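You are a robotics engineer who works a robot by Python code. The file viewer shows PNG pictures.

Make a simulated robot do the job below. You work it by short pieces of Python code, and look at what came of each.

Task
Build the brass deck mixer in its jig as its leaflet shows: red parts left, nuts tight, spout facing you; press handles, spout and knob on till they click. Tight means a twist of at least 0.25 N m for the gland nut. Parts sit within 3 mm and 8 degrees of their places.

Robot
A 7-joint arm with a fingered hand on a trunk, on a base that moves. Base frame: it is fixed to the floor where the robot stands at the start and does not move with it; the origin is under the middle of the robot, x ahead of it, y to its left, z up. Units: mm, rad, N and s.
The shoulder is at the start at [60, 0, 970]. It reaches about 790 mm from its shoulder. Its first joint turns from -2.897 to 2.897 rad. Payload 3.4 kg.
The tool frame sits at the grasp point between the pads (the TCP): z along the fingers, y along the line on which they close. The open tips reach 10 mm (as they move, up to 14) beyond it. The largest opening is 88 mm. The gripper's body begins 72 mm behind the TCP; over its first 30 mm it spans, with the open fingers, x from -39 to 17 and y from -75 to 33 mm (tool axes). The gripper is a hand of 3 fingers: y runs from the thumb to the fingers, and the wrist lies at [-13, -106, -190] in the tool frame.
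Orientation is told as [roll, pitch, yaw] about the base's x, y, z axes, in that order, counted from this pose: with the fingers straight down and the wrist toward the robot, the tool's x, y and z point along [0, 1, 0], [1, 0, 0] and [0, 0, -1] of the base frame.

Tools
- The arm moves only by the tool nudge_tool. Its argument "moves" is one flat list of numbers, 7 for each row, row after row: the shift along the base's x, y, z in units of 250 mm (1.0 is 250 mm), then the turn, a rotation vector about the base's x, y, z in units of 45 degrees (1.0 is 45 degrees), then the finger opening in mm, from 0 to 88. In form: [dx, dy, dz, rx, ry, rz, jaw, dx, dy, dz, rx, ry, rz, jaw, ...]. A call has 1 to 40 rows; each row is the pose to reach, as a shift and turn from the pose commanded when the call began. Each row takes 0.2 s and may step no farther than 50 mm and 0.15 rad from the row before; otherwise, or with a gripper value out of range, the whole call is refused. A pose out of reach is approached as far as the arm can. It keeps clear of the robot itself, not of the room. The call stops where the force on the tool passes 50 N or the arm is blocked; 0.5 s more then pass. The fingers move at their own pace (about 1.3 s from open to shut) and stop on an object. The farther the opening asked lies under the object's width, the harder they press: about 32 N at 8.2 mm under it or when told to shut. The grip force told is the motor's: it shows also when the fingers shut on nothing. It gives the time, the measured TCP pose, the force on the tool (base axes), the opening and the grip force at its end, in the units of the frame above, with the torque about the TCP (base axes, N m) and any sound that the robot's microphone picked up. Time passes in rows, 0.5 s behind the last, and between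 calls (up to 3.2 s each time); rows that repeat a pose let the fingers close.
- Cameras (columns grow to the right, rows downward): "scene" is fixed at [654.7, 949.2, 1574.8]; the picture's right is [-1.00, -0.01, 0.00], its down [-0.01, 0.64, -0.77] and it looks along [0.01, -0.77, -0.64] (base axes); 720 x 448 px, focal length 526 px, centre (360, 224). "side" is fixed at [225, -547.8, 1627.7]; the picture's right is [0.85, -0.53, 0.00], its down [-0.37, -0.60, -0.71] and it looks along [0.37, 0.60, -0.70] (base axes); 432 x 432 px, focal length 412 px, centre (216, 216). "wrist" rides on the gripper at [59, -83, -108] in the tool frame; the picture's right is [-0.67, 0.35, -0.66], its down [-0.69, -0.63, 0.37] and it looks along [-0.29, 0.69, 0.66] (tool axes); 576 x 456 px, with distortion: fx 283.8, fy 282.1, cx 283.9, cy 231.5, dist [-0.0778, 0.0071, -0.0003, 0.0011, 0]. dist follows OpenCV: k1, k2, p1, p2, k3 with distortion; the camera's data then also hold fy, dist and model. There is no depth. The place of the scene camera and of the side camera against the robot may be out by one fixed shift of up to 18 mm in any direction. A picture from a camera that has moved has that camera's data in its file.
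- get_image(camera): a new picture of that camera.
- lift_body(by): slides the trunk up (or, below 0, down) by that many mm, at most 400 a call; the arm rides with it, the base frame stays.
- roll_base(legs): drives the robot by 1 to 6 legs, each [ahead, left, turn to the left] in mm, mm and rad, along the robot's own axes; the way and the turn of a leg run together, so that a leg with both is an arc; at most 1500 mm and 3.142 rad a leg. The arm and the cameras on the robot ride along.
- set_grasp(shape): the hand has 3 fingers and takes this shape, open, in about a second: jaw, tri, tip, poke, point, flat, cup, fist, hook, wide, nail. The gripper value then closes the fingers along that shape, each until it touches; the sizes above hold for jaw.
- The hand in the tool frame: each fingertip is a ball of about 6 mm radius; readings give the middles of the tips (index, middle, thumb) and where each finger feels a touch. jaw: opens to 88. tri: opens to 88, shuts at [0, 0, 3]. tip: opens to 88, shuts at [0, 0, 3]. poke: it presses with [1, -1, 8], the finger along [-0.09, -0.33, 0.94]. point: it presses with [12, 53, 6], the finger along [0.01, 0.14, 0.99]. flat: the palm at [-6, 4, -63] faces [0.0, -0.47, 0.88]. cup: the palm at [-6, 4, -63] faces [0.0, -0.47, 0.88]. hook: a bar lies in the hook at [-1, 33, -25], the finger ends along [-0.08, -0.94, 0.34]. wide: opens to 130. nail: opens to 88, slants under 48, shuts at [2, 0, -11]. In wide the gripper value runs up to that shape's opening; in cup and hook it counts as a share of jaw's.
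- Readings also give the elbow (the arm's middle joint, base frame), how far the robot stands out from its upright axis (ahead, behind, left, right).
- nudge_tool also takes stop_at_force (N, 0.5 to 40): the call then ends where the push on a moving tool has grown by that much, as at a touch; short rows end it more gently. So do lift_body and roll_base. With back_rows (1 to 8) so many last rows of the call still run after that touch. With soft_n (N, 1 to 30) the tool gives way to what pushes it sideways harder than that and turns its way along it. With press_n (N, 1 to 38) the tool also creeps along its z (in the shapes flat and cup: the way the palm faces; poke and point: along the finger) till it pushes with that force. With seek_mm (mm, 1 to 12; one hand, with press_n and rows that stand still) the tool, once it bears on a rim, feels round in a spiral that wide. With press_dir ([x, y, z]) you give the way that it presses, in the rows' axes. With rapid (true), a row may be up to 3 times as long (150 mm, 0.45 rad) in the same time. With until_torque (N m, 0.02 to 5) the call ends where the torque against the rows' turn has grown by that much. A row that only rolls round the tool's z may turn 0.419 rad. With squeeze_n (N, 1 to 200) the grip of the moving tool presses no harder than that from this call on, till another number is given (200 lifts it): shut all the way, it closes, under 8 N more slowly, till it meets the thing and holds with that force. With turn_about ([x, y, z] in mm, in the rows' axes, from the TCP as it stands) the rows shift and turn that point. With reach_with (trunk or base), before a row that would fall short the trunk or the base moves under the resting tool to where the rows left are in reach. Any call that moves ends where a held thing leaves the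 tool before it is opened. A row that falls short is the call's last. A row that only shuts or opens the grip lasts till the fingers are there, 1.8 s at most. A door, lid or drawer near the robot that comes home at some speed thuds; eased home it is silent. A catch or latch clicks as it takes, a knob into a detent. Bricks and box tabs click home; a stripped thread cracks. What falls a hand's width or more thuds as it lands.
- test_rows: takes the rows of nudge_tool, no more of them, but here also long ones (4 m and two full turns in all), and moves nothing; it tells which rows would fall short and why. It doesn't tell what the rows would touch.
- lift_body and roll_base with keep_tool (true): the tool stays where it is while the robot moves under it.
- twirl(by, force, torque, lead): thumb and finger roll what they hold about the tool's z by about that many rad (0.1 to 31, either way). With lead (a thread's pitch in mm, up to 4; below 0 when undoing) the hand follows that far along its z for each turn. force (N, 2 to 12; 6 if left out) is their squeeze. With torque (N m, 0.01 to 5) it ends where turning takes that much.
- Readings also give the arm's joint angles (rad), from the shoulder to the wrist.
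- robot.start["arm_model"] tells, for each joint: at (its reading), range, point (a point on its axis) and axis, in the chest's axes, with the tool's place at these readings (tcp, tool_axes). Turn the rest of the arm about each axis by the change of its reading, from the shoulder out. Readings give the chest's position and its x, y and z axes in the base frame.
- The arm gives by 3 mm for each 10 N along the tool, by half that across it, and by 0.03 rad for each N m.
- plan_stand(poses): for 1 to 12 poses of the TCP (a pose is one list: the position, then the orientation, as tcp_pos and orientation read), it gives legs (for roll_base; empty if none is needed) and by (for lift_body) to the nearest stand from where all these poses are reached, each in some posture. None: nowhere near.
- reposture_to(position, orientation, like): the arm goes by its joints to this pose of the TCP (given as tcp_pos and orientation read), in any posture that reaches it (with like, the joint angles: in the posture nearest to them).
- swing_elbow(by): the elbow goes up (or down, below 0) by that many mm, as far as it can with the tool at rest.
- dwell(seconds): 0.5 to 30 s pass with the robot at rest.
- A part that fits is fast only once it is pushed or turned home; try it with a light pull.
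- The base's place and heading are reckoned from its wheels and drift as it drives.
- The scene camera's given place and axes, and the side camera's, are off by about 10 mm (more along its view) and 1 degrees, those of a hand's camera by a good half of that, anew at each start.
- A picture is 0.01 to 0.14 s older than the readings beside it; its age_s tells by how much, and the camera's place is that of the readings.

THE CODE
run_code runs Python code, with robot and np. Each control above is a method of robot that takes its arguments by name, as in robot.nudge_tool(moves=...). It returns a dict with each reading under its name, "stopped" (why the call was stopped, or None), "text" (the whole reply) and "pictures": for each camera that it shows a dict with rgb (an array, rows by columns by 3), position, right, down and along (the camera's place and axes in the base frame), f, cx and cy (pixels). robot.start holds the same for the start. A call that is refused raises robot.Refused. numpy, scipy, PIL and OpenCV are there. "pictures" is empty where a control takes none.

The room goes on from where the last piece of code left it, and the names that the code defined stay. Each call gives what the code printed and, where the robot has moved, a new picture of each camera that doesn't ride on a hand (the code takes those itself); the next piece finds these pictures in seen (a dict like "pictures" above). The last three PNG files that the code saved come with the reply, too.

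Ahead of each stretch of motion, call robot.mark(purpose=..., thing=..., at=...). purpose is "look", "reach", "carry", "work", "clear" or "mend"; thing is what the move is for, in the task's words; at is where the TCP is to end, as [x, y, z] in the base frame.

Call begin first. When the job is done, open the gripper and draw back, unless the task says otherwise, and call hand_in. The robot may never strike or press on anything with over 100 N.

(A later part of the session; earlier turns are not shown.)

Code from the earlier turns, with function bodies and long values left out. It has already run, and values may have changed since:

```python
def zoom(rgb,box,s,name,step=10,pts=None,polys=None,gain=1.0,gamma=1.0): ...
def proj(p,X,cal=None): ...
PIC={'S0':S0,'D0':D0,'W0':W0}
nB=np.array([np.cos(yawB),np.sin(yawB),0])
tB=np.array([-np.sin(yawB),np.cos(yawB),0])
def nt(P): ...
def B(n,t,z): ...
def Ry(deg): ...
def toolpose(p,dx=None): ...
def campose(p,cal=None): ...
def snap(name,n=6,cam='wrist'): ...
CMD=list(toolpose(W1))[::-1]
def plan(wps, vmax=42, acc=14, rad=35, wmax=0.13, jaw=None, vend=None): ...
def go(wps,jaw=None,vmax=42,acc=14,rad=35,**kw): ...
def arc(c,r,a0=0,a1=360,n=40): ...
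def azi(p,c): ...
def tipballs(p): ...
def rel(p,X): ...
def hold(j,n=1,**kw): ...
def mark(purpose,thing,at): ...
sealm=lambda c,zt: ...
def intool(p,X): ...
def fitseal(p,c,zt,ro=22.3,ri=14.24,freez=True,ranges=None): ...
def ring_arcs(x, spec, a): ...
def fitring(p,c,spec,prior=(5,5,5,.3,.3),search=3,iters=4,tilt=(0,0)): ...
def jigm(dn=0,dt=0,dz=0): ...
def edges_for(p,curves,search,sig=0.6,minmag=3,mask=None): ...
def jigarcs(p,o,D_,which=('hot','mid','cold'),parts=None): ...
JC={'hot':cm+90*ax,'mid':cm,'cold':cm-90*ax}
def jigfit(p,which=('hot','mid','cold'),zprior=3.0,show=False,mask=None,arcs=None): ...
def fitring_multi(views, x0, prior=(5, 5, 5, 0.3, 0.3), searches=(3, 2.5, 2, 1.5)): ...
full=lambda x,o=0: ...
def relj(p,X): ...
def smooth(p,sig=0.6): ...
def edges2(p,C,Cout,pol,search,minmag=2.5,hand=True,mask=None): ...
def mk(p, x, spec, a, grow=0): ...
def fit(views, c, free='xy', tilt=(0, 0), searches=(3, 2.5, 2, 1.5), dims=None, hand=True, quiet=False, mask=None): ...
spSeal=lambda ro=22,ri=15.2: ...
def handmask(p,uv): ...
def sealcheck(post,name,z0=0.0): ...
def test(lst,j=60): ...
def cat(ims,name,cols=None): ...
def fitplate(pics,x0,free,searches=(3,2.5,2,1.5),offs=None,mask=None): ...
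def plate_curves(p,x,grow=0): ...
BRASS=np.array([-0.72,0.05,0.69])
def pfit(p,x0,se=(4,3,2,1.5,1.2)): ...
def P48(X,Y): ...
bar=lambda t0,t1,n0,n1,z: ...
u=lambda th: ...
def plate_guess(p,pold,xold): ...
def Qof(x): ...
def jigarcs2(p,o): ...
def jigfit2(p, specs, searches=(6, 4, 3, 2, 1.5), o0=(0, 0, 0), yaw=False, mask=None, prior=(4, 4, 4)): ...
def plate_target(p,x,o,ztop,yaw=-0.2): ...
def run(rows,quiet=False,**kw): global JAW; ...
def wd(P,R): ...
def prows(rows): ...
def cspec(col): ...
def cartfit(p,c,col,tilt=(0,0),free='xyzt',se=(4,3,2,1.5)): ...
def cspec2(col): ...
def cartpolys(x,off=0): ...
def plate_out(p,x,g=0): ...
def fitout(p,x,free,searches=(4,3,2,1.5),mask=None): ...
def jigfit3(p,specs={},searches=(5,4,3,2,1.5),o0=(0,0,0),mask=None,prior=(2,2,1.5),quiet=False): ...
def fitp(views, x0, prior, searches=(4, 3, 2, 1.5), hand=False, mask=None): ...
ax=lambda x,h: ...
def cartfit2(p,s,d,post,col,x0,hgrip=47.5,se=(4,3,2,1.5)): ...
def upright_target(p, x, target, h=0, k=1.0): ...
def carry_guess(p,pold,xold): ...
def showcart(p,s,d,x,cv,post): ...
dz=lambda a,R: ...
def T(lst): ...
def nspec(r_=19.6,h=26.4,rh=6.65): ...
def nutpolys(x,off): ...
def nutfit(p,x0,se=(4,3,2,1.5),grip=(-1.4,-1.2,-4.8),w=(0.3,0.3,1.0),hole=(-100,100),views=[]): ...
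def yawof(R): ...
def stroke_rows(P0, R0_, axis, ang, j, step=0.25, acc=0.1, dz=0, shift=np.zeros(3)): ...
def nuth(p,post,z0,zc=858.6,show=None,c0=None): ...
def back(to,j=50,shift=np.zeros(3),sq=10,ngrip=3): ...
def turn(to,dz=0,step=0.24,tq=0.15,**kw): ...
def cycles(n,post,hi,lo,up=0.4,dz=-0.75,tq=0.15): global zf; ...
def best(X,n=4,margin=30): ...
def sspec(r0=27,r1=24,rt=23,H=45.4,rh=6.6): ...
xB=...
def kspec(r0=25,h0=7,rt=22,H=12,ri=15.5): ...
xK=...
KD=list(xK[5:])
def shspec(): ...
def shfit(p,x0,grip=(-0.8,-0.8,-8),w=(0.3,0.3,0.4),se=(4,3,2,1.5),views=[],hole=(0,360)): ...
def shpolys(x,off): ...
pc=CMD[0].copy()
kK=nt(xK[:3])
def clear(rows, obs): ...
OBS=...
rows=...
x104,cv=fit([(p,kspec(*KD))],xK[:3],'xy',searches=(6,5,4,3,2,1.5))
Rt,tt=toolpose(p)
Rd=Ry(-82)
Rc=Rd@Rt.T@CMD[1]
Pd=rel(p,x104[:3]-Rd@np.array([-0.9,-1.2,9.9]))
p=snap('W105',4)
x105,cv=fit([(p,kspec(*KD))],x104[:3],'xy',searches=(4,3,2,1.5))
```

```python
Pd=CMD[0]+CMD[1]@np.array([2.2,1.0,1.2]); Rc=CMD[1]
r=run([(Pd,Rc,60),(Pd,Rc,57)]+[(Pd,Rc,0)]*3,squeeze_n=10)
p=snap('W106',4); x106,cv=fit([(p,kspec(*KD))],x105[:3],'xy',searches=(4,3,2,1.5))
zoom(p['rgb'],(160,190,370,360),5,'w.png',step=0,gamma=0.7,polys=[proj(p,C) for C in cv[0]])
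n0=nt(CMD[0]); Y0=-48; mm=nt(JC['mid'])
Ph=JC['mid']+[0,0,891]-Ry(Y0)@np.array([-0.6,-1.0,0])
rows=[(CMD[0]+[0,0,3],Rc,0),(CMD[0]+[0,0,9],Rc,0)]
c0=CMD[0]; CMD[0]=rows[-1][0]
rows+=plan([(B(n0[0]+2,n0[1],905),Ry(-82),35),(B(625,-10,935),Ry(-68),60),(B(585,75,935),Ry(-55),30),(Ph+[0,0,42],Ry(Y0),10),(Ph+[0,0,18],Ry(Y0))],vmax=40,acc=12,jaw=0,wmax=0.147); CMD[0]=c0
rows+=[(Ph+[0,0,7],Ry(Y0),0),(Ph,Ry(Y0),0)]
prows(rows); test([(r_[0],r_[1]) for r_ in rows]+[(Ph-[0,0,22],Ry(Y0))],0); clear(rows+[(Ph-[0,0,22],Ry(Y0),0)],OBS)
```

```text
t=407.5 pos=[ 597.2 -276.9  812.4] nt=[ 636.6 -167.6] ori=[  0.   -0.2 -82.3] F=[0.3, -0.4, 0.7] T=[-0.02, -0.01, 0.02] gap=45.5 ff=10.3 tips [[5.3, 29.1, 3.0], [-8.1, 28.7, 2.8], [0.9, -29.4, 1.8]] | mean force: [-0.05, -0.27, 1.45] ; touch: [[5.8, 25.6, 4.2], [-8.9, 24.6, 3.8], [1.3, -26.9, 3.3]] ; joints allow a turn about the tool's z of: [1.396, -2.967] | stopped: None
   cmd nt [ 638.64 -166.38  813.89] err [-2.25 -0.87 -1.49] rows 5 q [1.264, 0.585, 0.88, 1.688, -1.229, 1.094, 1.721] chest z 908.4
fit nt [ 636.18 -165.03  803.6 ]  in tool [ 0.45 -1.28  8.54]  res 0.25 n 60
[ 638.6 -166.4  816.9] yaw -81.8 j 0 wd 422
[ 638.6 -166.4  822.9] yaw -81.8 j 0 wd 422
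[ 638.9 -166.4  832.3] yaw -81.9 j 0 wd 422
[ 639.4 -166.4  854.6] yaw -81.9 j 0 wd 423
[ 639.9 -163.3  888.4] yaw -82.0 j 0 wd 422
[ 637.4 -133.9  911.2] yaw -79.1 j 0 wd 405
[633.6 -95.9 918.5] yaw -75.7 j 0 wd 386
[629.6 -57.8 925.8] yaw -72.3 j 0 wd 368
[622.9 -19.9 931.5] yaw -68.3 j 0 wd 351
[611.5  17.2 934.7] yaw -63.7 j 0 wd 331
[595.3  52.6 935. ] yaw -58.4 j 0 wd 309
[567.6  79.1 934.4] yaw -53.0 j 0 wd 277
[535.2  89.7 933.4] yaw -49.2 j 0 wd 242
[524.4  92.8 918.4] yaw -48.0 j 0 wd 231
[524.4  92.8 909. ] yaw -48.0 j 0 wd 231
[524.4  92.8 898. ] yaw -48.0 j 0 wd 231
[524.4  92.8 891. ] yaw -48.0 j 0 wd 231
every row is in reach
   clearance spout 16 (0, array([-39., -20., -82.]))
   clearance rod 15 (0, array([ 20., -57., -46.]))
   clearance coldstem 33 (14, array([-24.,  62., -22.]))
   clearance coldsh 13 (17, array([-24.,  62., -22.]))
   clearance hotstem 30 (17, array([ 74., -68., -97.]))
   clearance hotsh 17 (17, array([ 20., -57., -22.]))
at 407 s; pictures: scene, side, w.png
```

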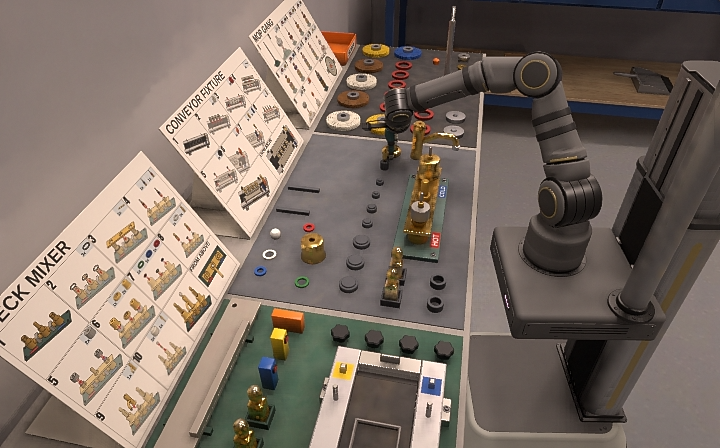

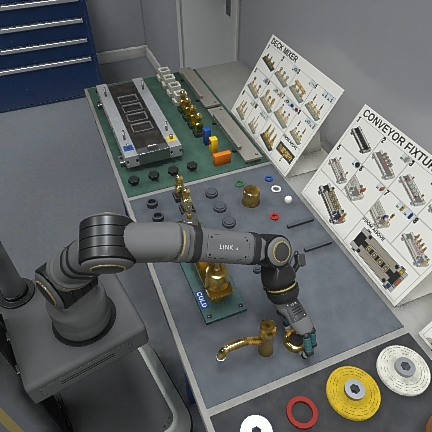

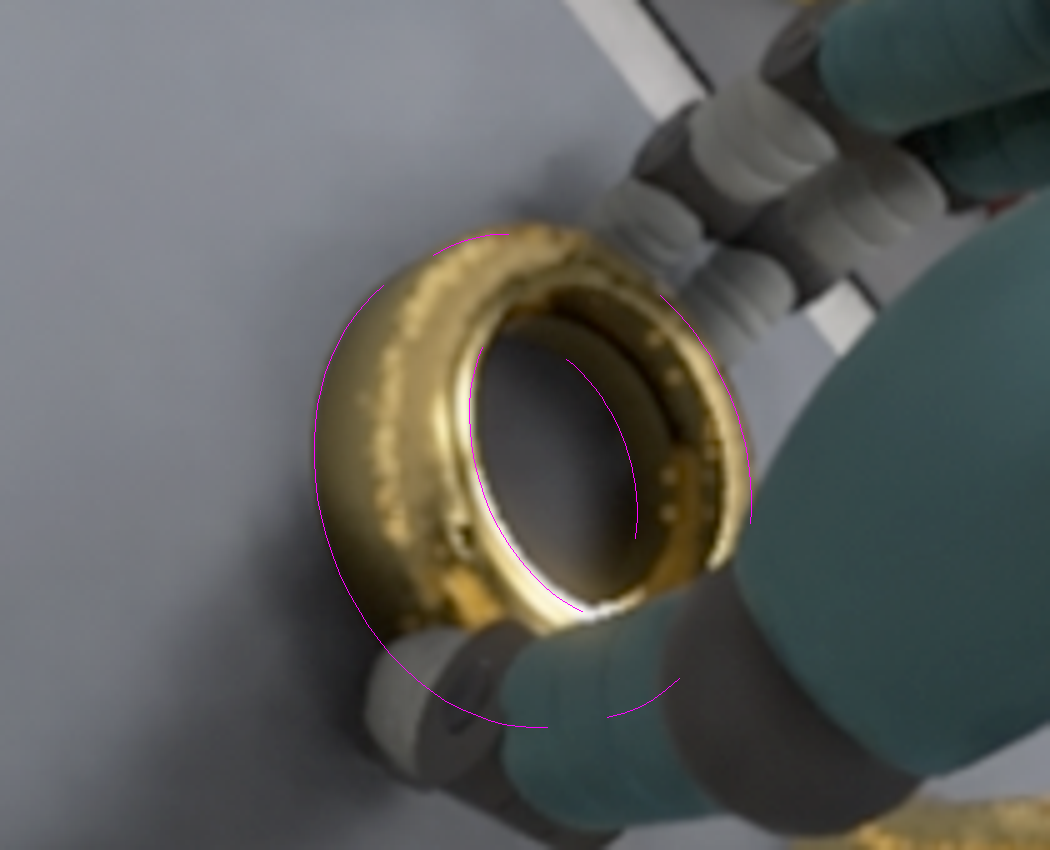

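```python
mark("carry","collar",B(mm[0],mm[1],870))
r=run(rows)
p=snap('W107'); s=snap('S14',8,'scene'); d=snap('D14',8,'side')
o,cvj=jigfit3(p,{'mid':[('L',9,893,9,902,1,0),('L',9,893,9,902,-1,0)]})
Rt,tt=toolpose(p)
x107,cv=fitp([(p,kspec(*KD))],carry_guess(p,PIC['W106'],x106),lambda x:np.concatenate([(intool(p,x[:3])-[0.3,-1.3,8.9])*np.array([0.3,0.3,0.8]),x[3:5]*6]),hand=True)
print('foot rel post',nt(x107[:3]-p['post']['mid']))
zoom(p['rgb'],(100,130,380,400),5,'w.png',step=0,gamma=0.7,polys=[proj(p,C) for C in cv[0]+cvj])
```

```text
t=411.9 pos=[532.7   2.5 890. ] nt=[524.   96.1] ori=[ -0.3   0.1 -48.2] F=[-0.3, 0.2, -1.0] T=[-0.01, 0.0, 0.02] gap=45.2 ff=9.8 tips [[5.3, 29.1, 3.0], [-10.2, 27.4, 3.3], [0.9, -29.4, 1.8]] | touch: [[4.2, 25.7, 2.7], [-8.1, 24.1, 4.1], [-0.3, -26.0, 2.2]] ; joints allow a turn about the tool's z of: [1.745, -4.363] | stopped: None
   cmd nt [524.39  92.83 891.  ] err [ 0.16  3.28 -1.  ] rows 17 q [0.637, -0.503, 0.592, 2.347, -0.33, 0.867, 1.138] chest z 908.5
jig offset nt [1.25 0.4  0.51] yaw -0.19 res 0.13 n 59 tool rel. jig [521.73  96.18 889.7 ] cmd [524.39  92.83 891.  ]
fitp nt [522.65  97.45 881.75] tilt(nt) [3.62 2.67] in tool [ 0.39 -0.86  8.45] res 0.21 n 49 prior [ 0.03  0.13 -0.36 -0.21  0.42]
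foot rel post [ -1.87   3.88 881.25]
at 412 s; pictures: scene, side, w.png
```

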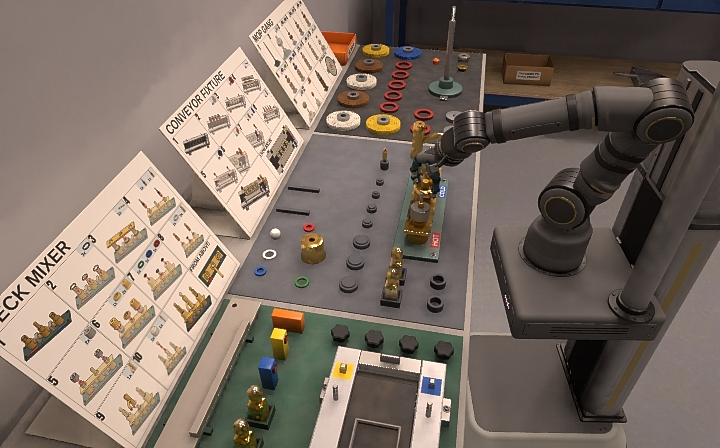

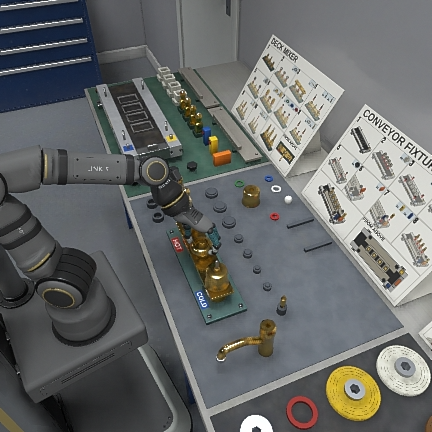

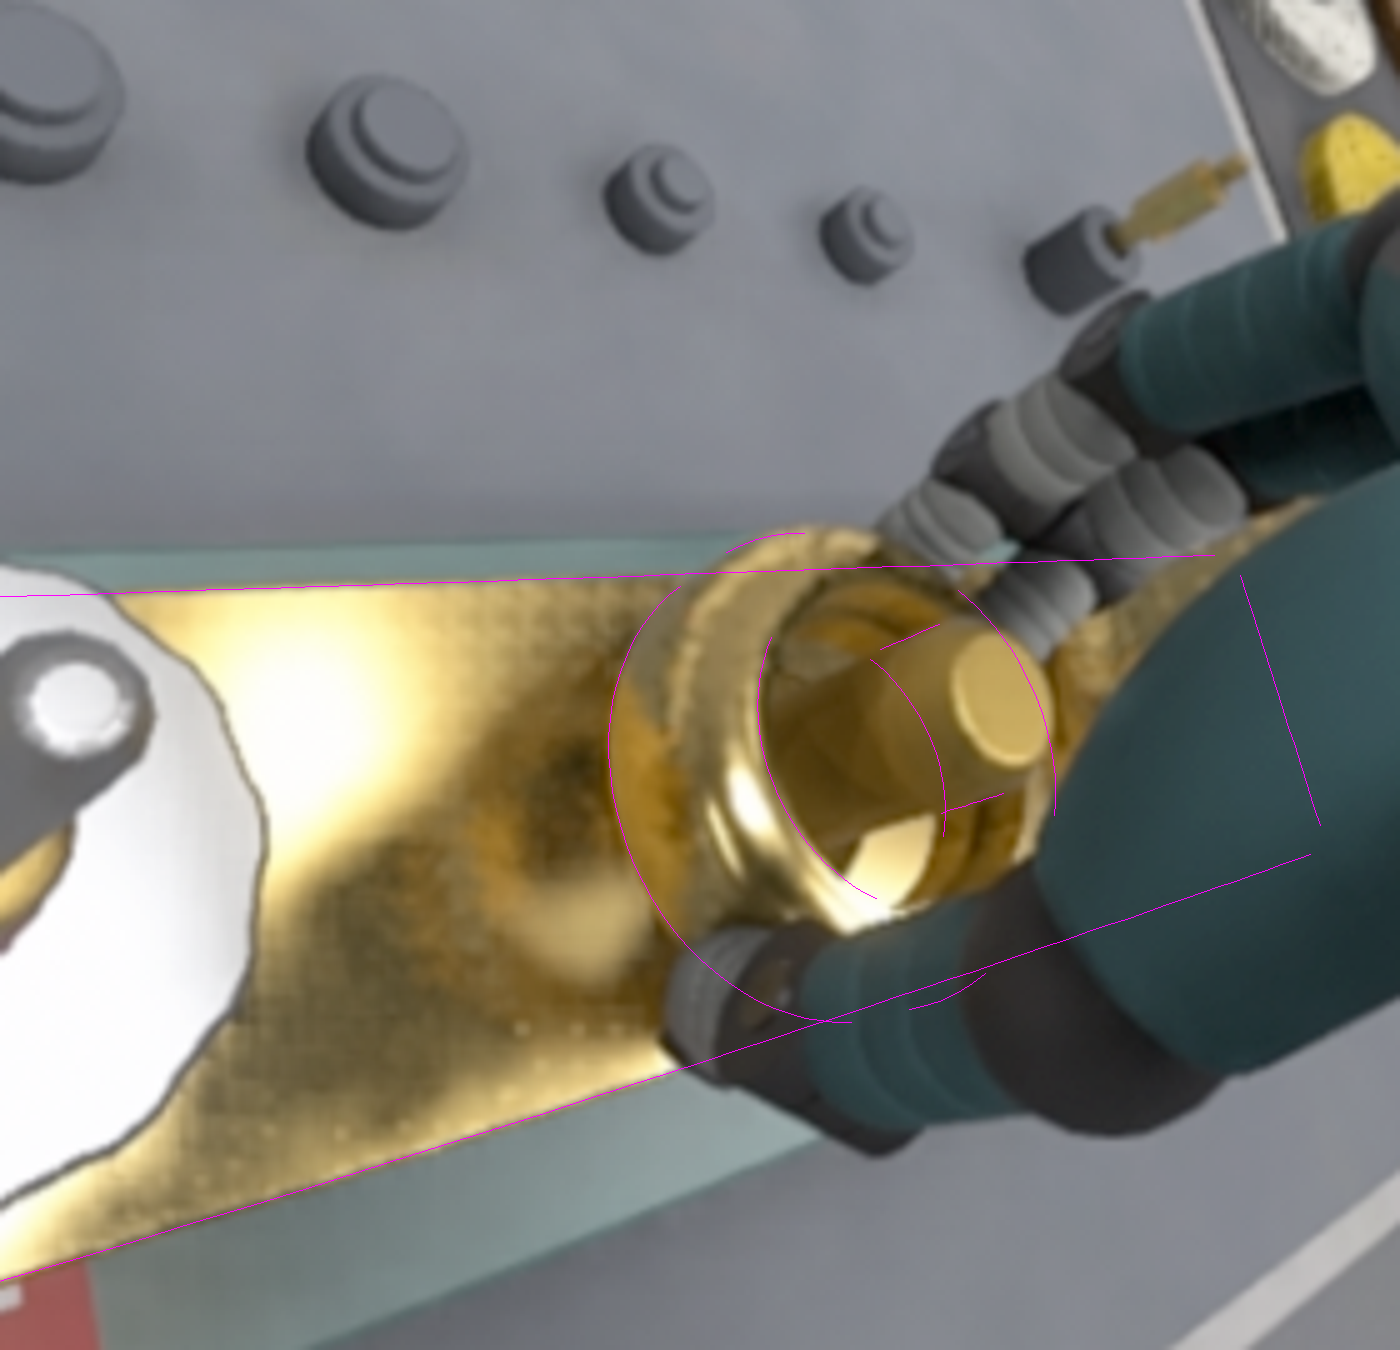

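```python
for nm in ('W101','W75'):
    q=PIC[nm]; x,cv=fit([(q,lambda r_,z:[(r_,z,-80,80,-1),(r_+0.6,z-0.6,100,260,BRASS)])],q['post']['mid']*[1,1,0]+[0,0,q['o'][2]],'',dims=[7.8,904.5],searches=(3,2,1.5)); print(nm,x[5:])
x,cv=fit([(p,[(7.7,0,-80,80,-1),(8.3,-0.6,100,150,0),('L',9,-12,9,-3,1,0),('L',9,-12,9,-3,-1,0)])],p['post']['mid']*[1,1,0]+[0,0,904.6+p['o'][2]],'xy',searches=(4,3,2,1.5),hand=False)
xk,cvk=fit([(p,kspec(*KD))],x107[:3]*[1,1,0]+[0,0,toolpose(p)[1][2]-8.7],'xy',searches=(4,3,2,1.5))
print('collar rel spigot',nt(xk[:3]-x[:3]))
zoom(p['rgb'],(200,210,350,350),7,'w.png',step=0,gamma=0.7,polys=[proj(p,C) for C in cv[0]+cvk[0]])
```

```text
fit nt [524.33  91.83  -0.62]  in tool [ 90.92  -8.27 948.02] dims [  6.82 904.95] res 0.13 n 80
W101 [  6.82 904.95]
fit nt [523.89  92.13   0.77]  in tool [ 82.89   5.57 950.15] dims [  6.91 905.11] res 0.13 n 82
W75 [  6.91 905.11]
fit nt [524.93  91.43 905.11]  in tool [ -2.06   5.13 -14.9 ]  res 0.27 n 54
fit nt [523.38  98.19 881.5 ]  in tool [ 1.43 -0.93  8.69]  res 0.60 n 41
collar rel spigot [ -1.56   6.76 -23.6 ]
at 412 s; pictures: w.png
```

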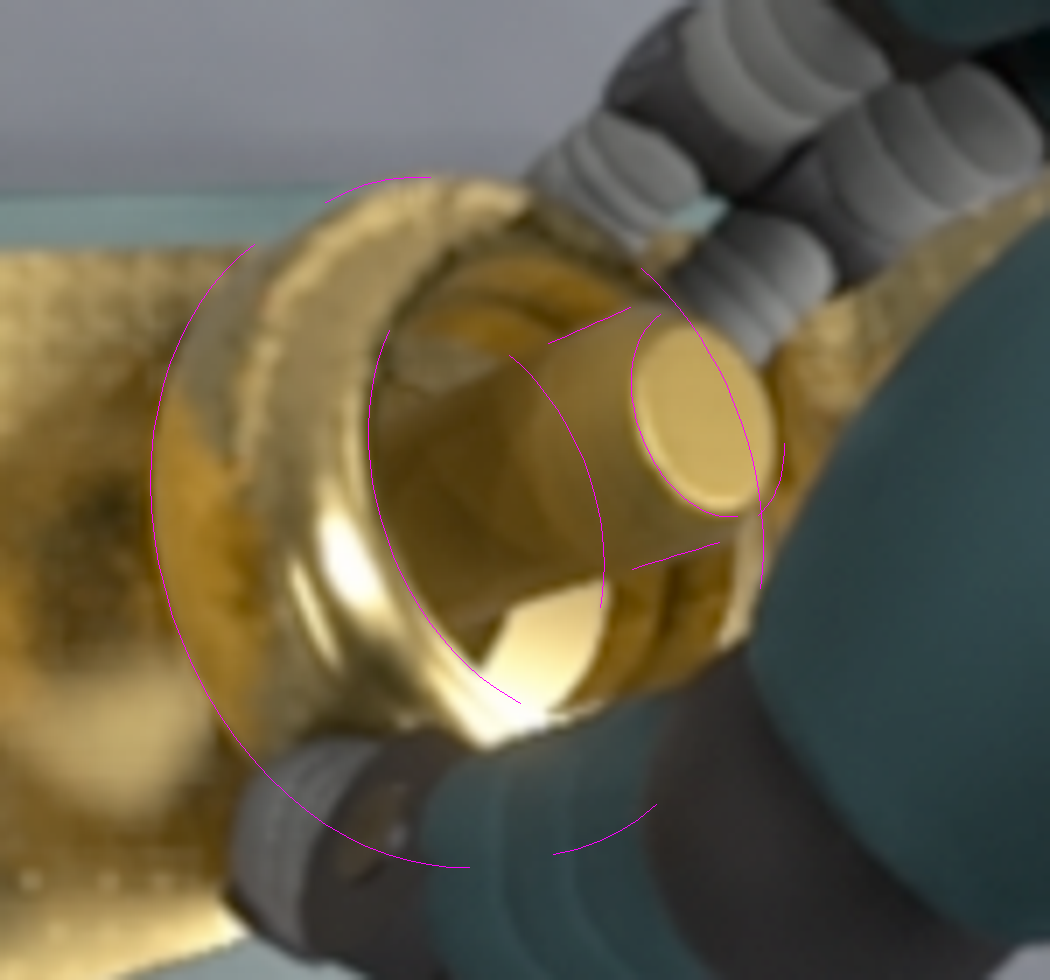

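```python
SPT=[(6.87,0,-80,80,-1),(7.47,-0.6,100,150,0),('L',9,-12,9,-3,1,0),('L',9,-12,9,-3,-1,0)]
x,cv=fit([(p,SPT)],p['post']['mid']*[1,1,0]+[0,0,905+p['o'][2]],'xy',searches=(4,3,2,1.5),hand=False)
dd_=((xk[:3]+x107[:3])/2-x[:3])*[1,1,0]; print(nt(dd_))
Pd=CMD[0]-dd_; Rd=CMD[1]
rows=[(CMD[0]-0.7*dd_-[0,0,1.5],Rd,0)]+[(Pd-[0,0,z],Rd,0) for z in (4,7.5,11,15,18,21,24)]
r=run(rows,stop_at_force=4.5); CMD[1]=Rd
p=snap('W108',4)
zoom(p['rgb'],(100,130,380,400),5,'w.png',step=0,gamma=0.7)
```

```text
fit nt [524.6   92.73 905.51]  in tool [ -1.45   3.93 -15.3 ]  res 0.14 n 70
[-1.58  5.09 -0.  ]
t=413.9 pos=[533.3  -4.6 876.1] nt=[525.8  89.2] ori=[ -0.2   0.2 -48.2] F=[-1.3, 2.3, -1.9] T=[0.0, 0.0, -0.02] gap=44.6 ff=9.8 tips [[3.8, 27.9, 3.4], [-9.7, 28.0, 4.6], [-0.8, -30.4, 2.3]] | touch: [[3.2, 23.7, 3.7], [-8.5, 22.1, 3.7], [-0.1, -27.2, 2.6]] ; joints allow a turn about the tool's z of: [1.92, -4.538] ; stopped in row 7: the force on the tool changed by as much as was asked; the commanded pose now lies on the row's line, as far along as the tool got | stopped: stopped in row 7: the force on the tool changed by as much as was asked; the commanded pose now lies on the row's line, as far along as the tool got
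   cmd nt [525.81  89.2  876.1 ] err [0. 0. 0.] rows 8 q [0.658, -0.476, 0.6, 2.377, -0.354, 0.812, 1.161] chest z 908.4
at 414 s; pictures: scene, side, w.png
```

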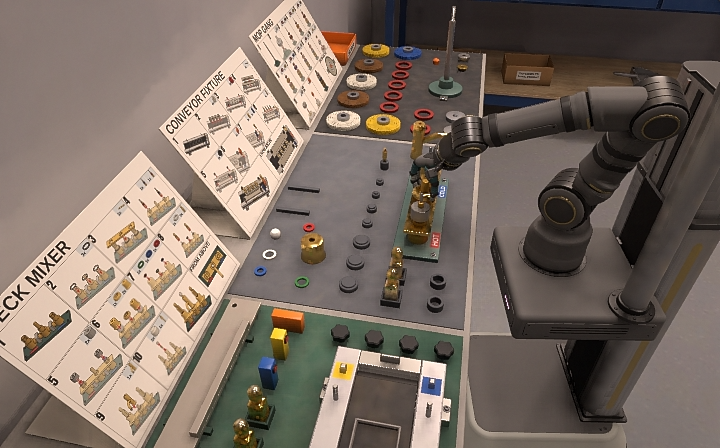

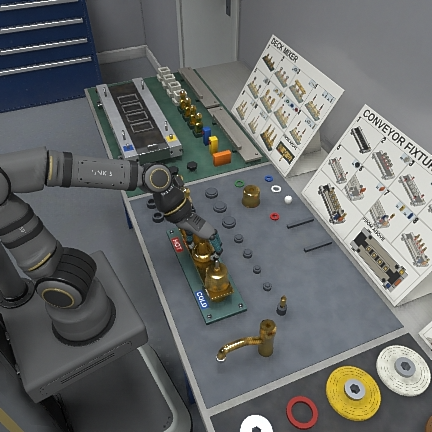

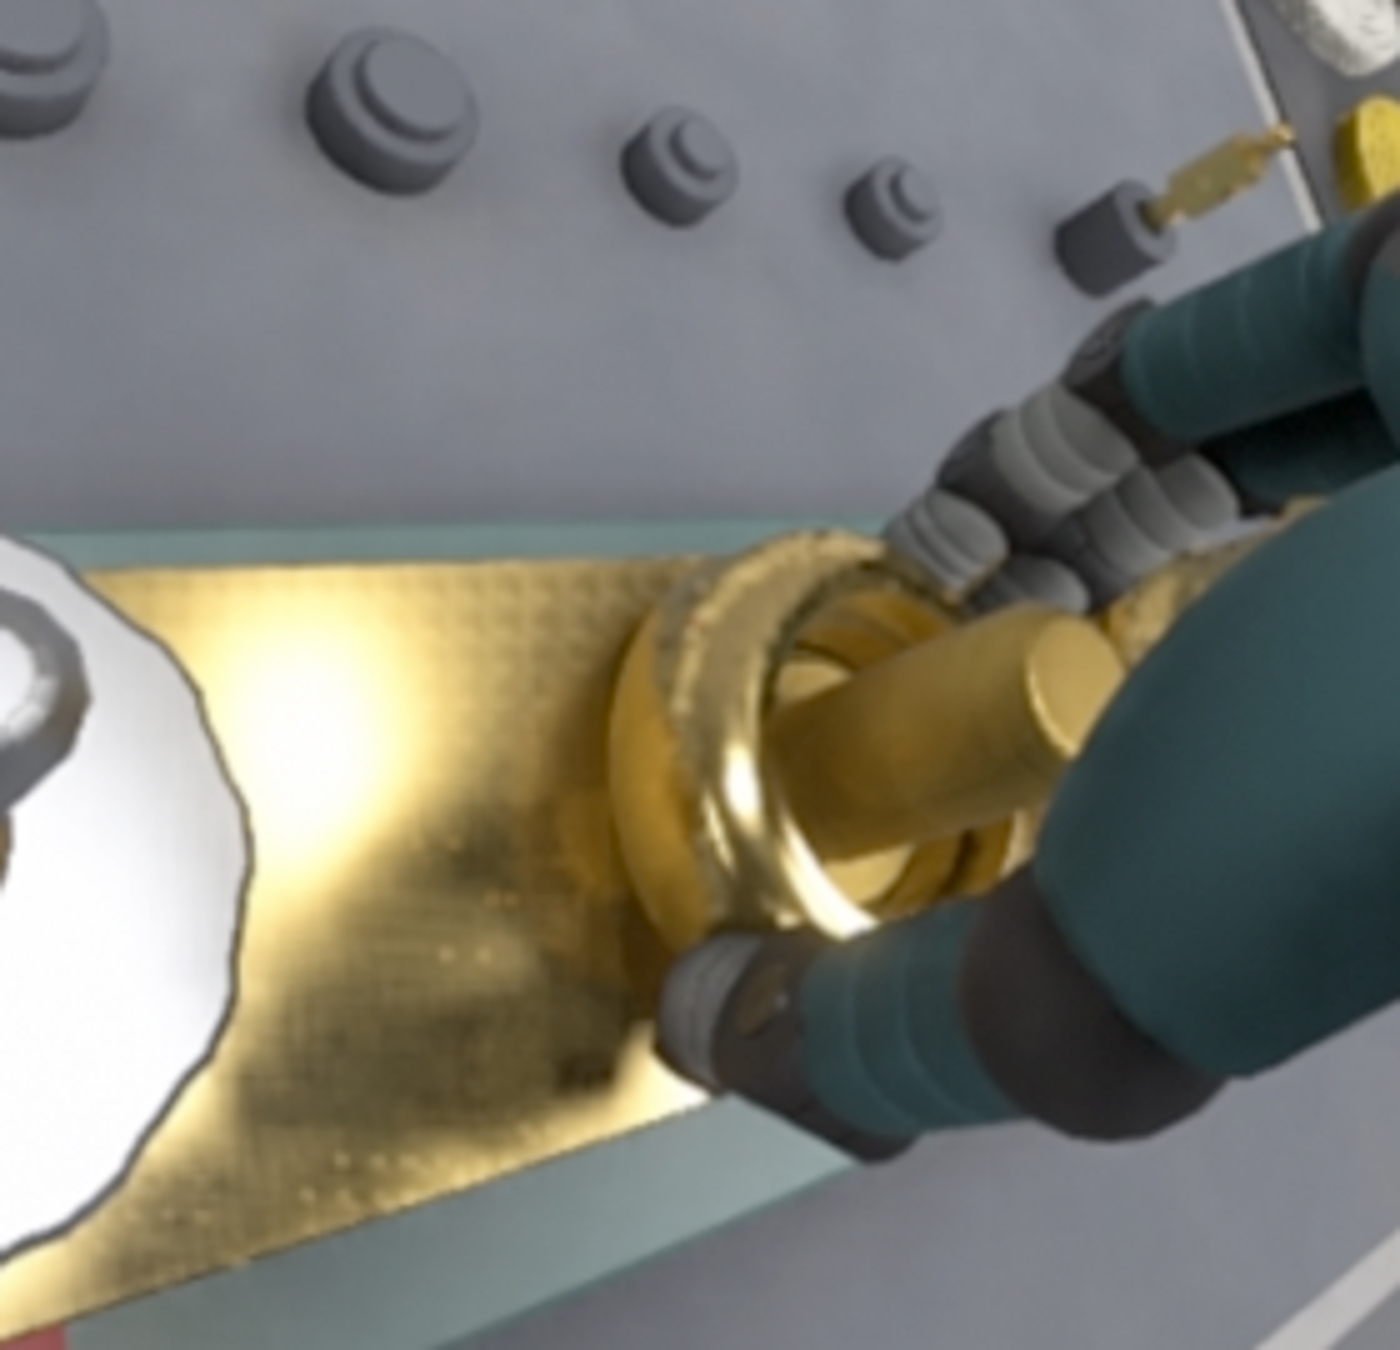

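```python
Pd=CMD[0]+B(-1.1,1.5,0); Rd=CMD[1]
rows=[(Pd-[0,0,z],Rd,0) for z in (0.5,3,5.5,7.5,9)]
r=run(rows,stop_at_force=4.5); CMD[1]=Rd
p=snap('W109',4)
zoom(p['rgb'],(100,130,380,400),5,'w.png',step=0,gamma=0.7)
```

```text
t=415.5 pos=[531.5  -4.1 870.6] nt=[523.9  89.4] ori=[ -0.2  -0.1 -48.2] F=[1.6, 1.7, -1.0] T=[-0.02, 0.01, -0.05] gap=44.9 ff=9.9 tips [[4.4, 28.3, 3.3], [-8.2, 28.2, 3.3], [0.3, -30.4, 2.9]] | touch: [[3.9, 25.2, 3.1], [-7.3, 22.9, 3.2], [0.8, -26.9, 2.4]] ; joints allow a turn about the tool's z of: [1.745, -4.538] ; stopped in row 5: the force on the tool changed by as much as was asked; the commanded pose now lies on the row's line, as far along as the tool got | stopped: stopped in row 5: the force on the tool changed by as much as was asked; the commanded pose now lies on the row's line, as far along as the tool got
   cmd nt [523.95  89.38 870.6 ] err [0. 0. 0.] rows 5 q [0.658, -0.478, 0.611, 2.393, -0.36, 0.801, 1.175] chest z 908.4
at 416 s; pictures: scene, side, w.png
```

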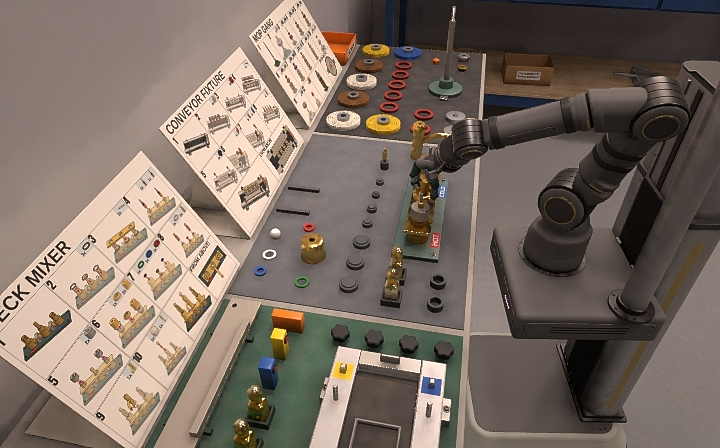

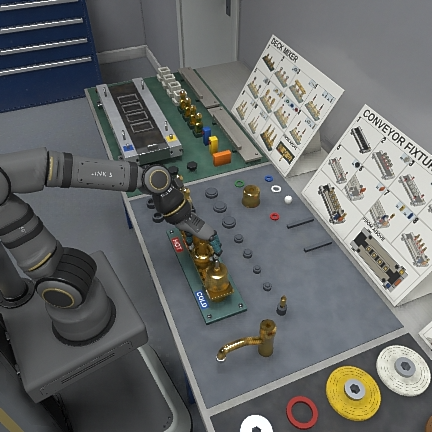

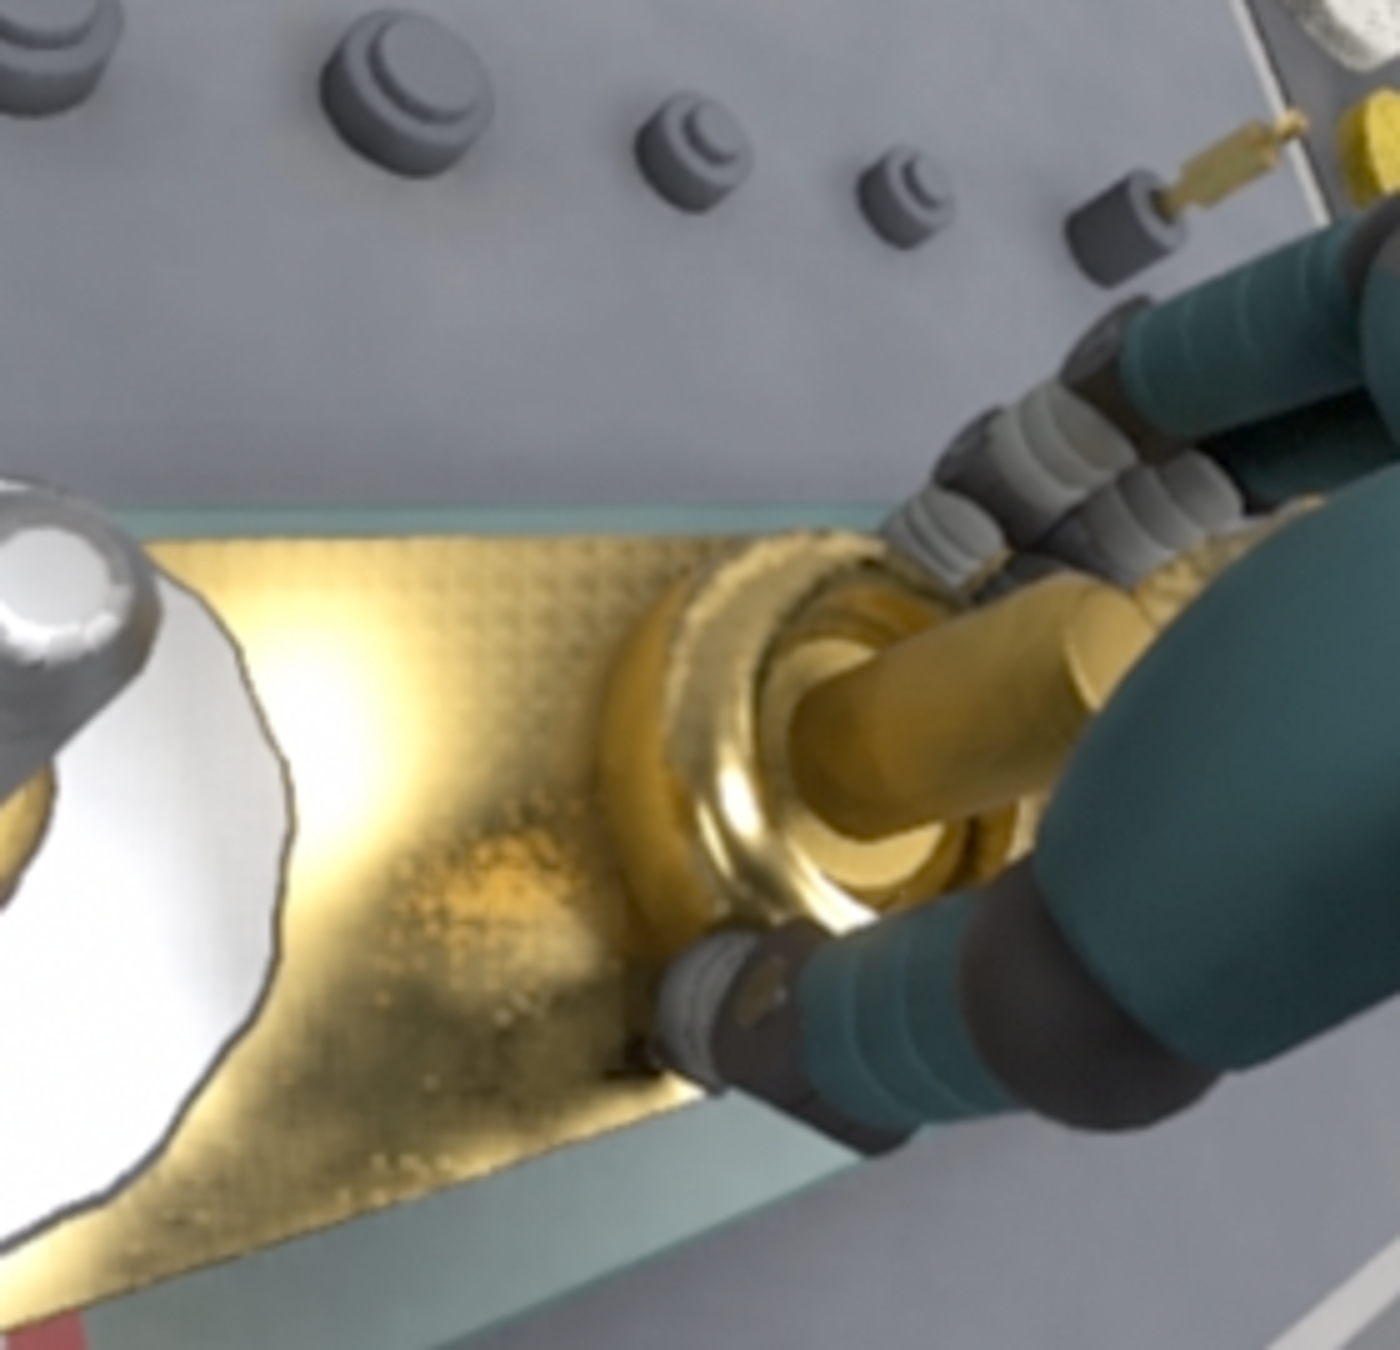

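```python
mark("clear","collar",B(530,95,925))
pc=CMD[0].copy(); Rc=CMD[1]
rows=[(pc+[0,0,1],Rc,60),(pc+[0,0,9],Rc,62),(pc+[0,0,27],Rc,62),(pc+B(2,2,45),Rc,64),(pc+B(6,5,54),Ry(-45),64)]
r=run(rows)
PIC['W110']=snap('W110',4)
sB=nt(xB[:3])
rows=plan([(B(610,140,935),Ry(-22),40),(B(sB[0]-8,sB[1]-8,895),Ry(14),25),(B(sB[0],sB[1]+1,868),Ry(18),10),(B(sB[0],sB[1]+1,855),Ry(18))],vmax=42,acc=12,jaw=66,wmax=0.145)
prows(rows); test([(r_[0],r_[1]) for r_ in rows]); OBS['spig']=(523.3,93.2,9,906); clear(rows,OBS)
```

```text
t=417.1 pos=[538.6  -0.4 925.4] nt=[530.3  94.3] ori=[ -0.3  -0.1 -45.5] F=[-0.7, 0.0, -0.1] T=[-0.04, -0.01, -0.01] gap=65.7 ff=0.1 tips [[4.7, 38.3, 4.0], [-9.4, 37.8, 3.1], [0.6, -38.9, 3.3]] | joints allow a turn about the tool's z of: [1.92, -3.665] | stopped: None
   cmd nt [529.95  94.38 924.6 ] err [ 0.31 -0.17  0.8 ] rows 5 q [0.6, -0.506, 0.517, 2.248, -0.307, 0.937, 1.018] chest z 908.5
[536.7  98.2 925.5] yaw -43.1 j 66 wd 237
[552.7 107.4 927.6] yaw -38.5 j 66 wd 248
[577.4 121.4 930.7] yaw -31.4 j 66 wd 267
[608.5 142.2 931.6] yaw -23.1 j 66 wd 293
[633.9 164.2 927. ] yaw -14.9 j 66 wd 316
[661.4 192.  917.9] yaw -6.6 j 66 wd 345
[689.  219.9 908.7] yaw 1.7 j 66 wd 376
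[716.1 247.3 899.5] yaw 10.0 j 66 wd 409
[732.1 263.8 886.3] yaw 15.3 j 66 wd 430
[737.8 270.1 864.8] yaw 18.0 j 66 wd 438
[738.1 270.4 855. ] yaw 18.0 j 66 wd 438
every row is in reach
   clearance spout 183 (0, array([-24.,  62., -22.]))
   clearance rod 161 (0, array([-24.,  62., -22.]))
   clearance coldstem 52 (0, array([-24.,  62., -22.]))
   clearance coldsh 34 (0, array([-24.,  40.,  10.]))
   clearance hotstem 23 (2, array([ 20., -57., -22.]))
   clearance hotsh 16 (1, array([ 20., -40.,  10.]))
   clearance spig 21 (1, array([-24., -40.,  10.]))
at 417 s; pictures: scene, side
```

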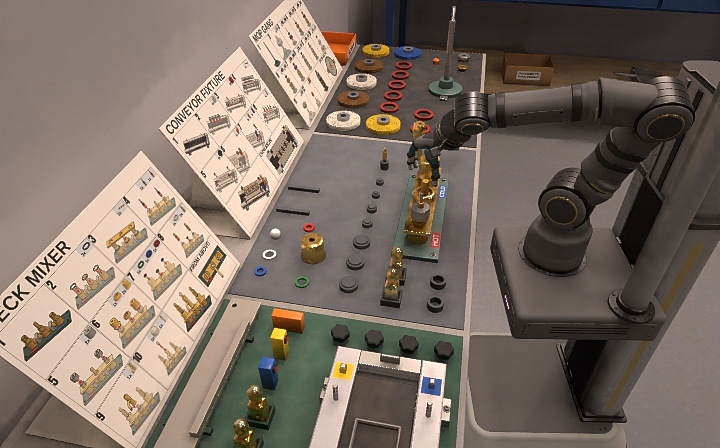

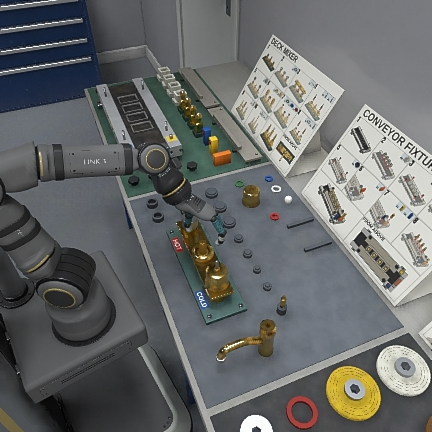

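```python
mark("reach","shroud",B(sB[0],sB[1],841))
r=run(rows)
p=snap('W111')
x111,cv=fit([(p,shspec())],xB[:3],'xy',searches=(6,5,4,3,2,1.5))
x111b,cv=fit([(p,shspec())],x111[:3],'xyz',searches=(3,2,1.5))
zoom(p['rgb'],(100,20,420,360),4,'w.png',step=0,gamma=0.7,polys=[proj(p,C) for C in cv[0]])
zoom(PIC['W110']['rgb'],(60,200,380,420),4,'a.png',step=0,gamma=0.8)
```

```text
t=419.9 pos=[775.8 136.9 856. ] nt=[739.7 271.1] ori=[ 0.   0.1 17.6] F=[0.1, -0.2, -0.7] T=[-0.04, 0.03, 0.01] gap=66.9 ff=0.0 tips [[4.7, 38.3, 4.0], [-9.3, 39.0, 2.6], [0.6, -38.9, 3.3]] | joints allow a turn about the tool's z of: [1.571, -1.396] | stopped: None
   cmd nt [738.11 270.43 855.  ] err [1.65 0.41 1.  ] rows 11 q [0.358, 0.49, 0.613, 1.532, -0.483, 0.583, 0.3] chest z 908.5
fit nt [737.4  269.62 803.6 ]  in tool [-0.89 -2.29 52.1 ]  res 0.25 n 162
fit nt [737.58 269.58 803.38]  in tool [-0.98 -2.14 52.32]  res 0.25 n 163
at 420 s; pictures: scene, side, w.png, a.png
```

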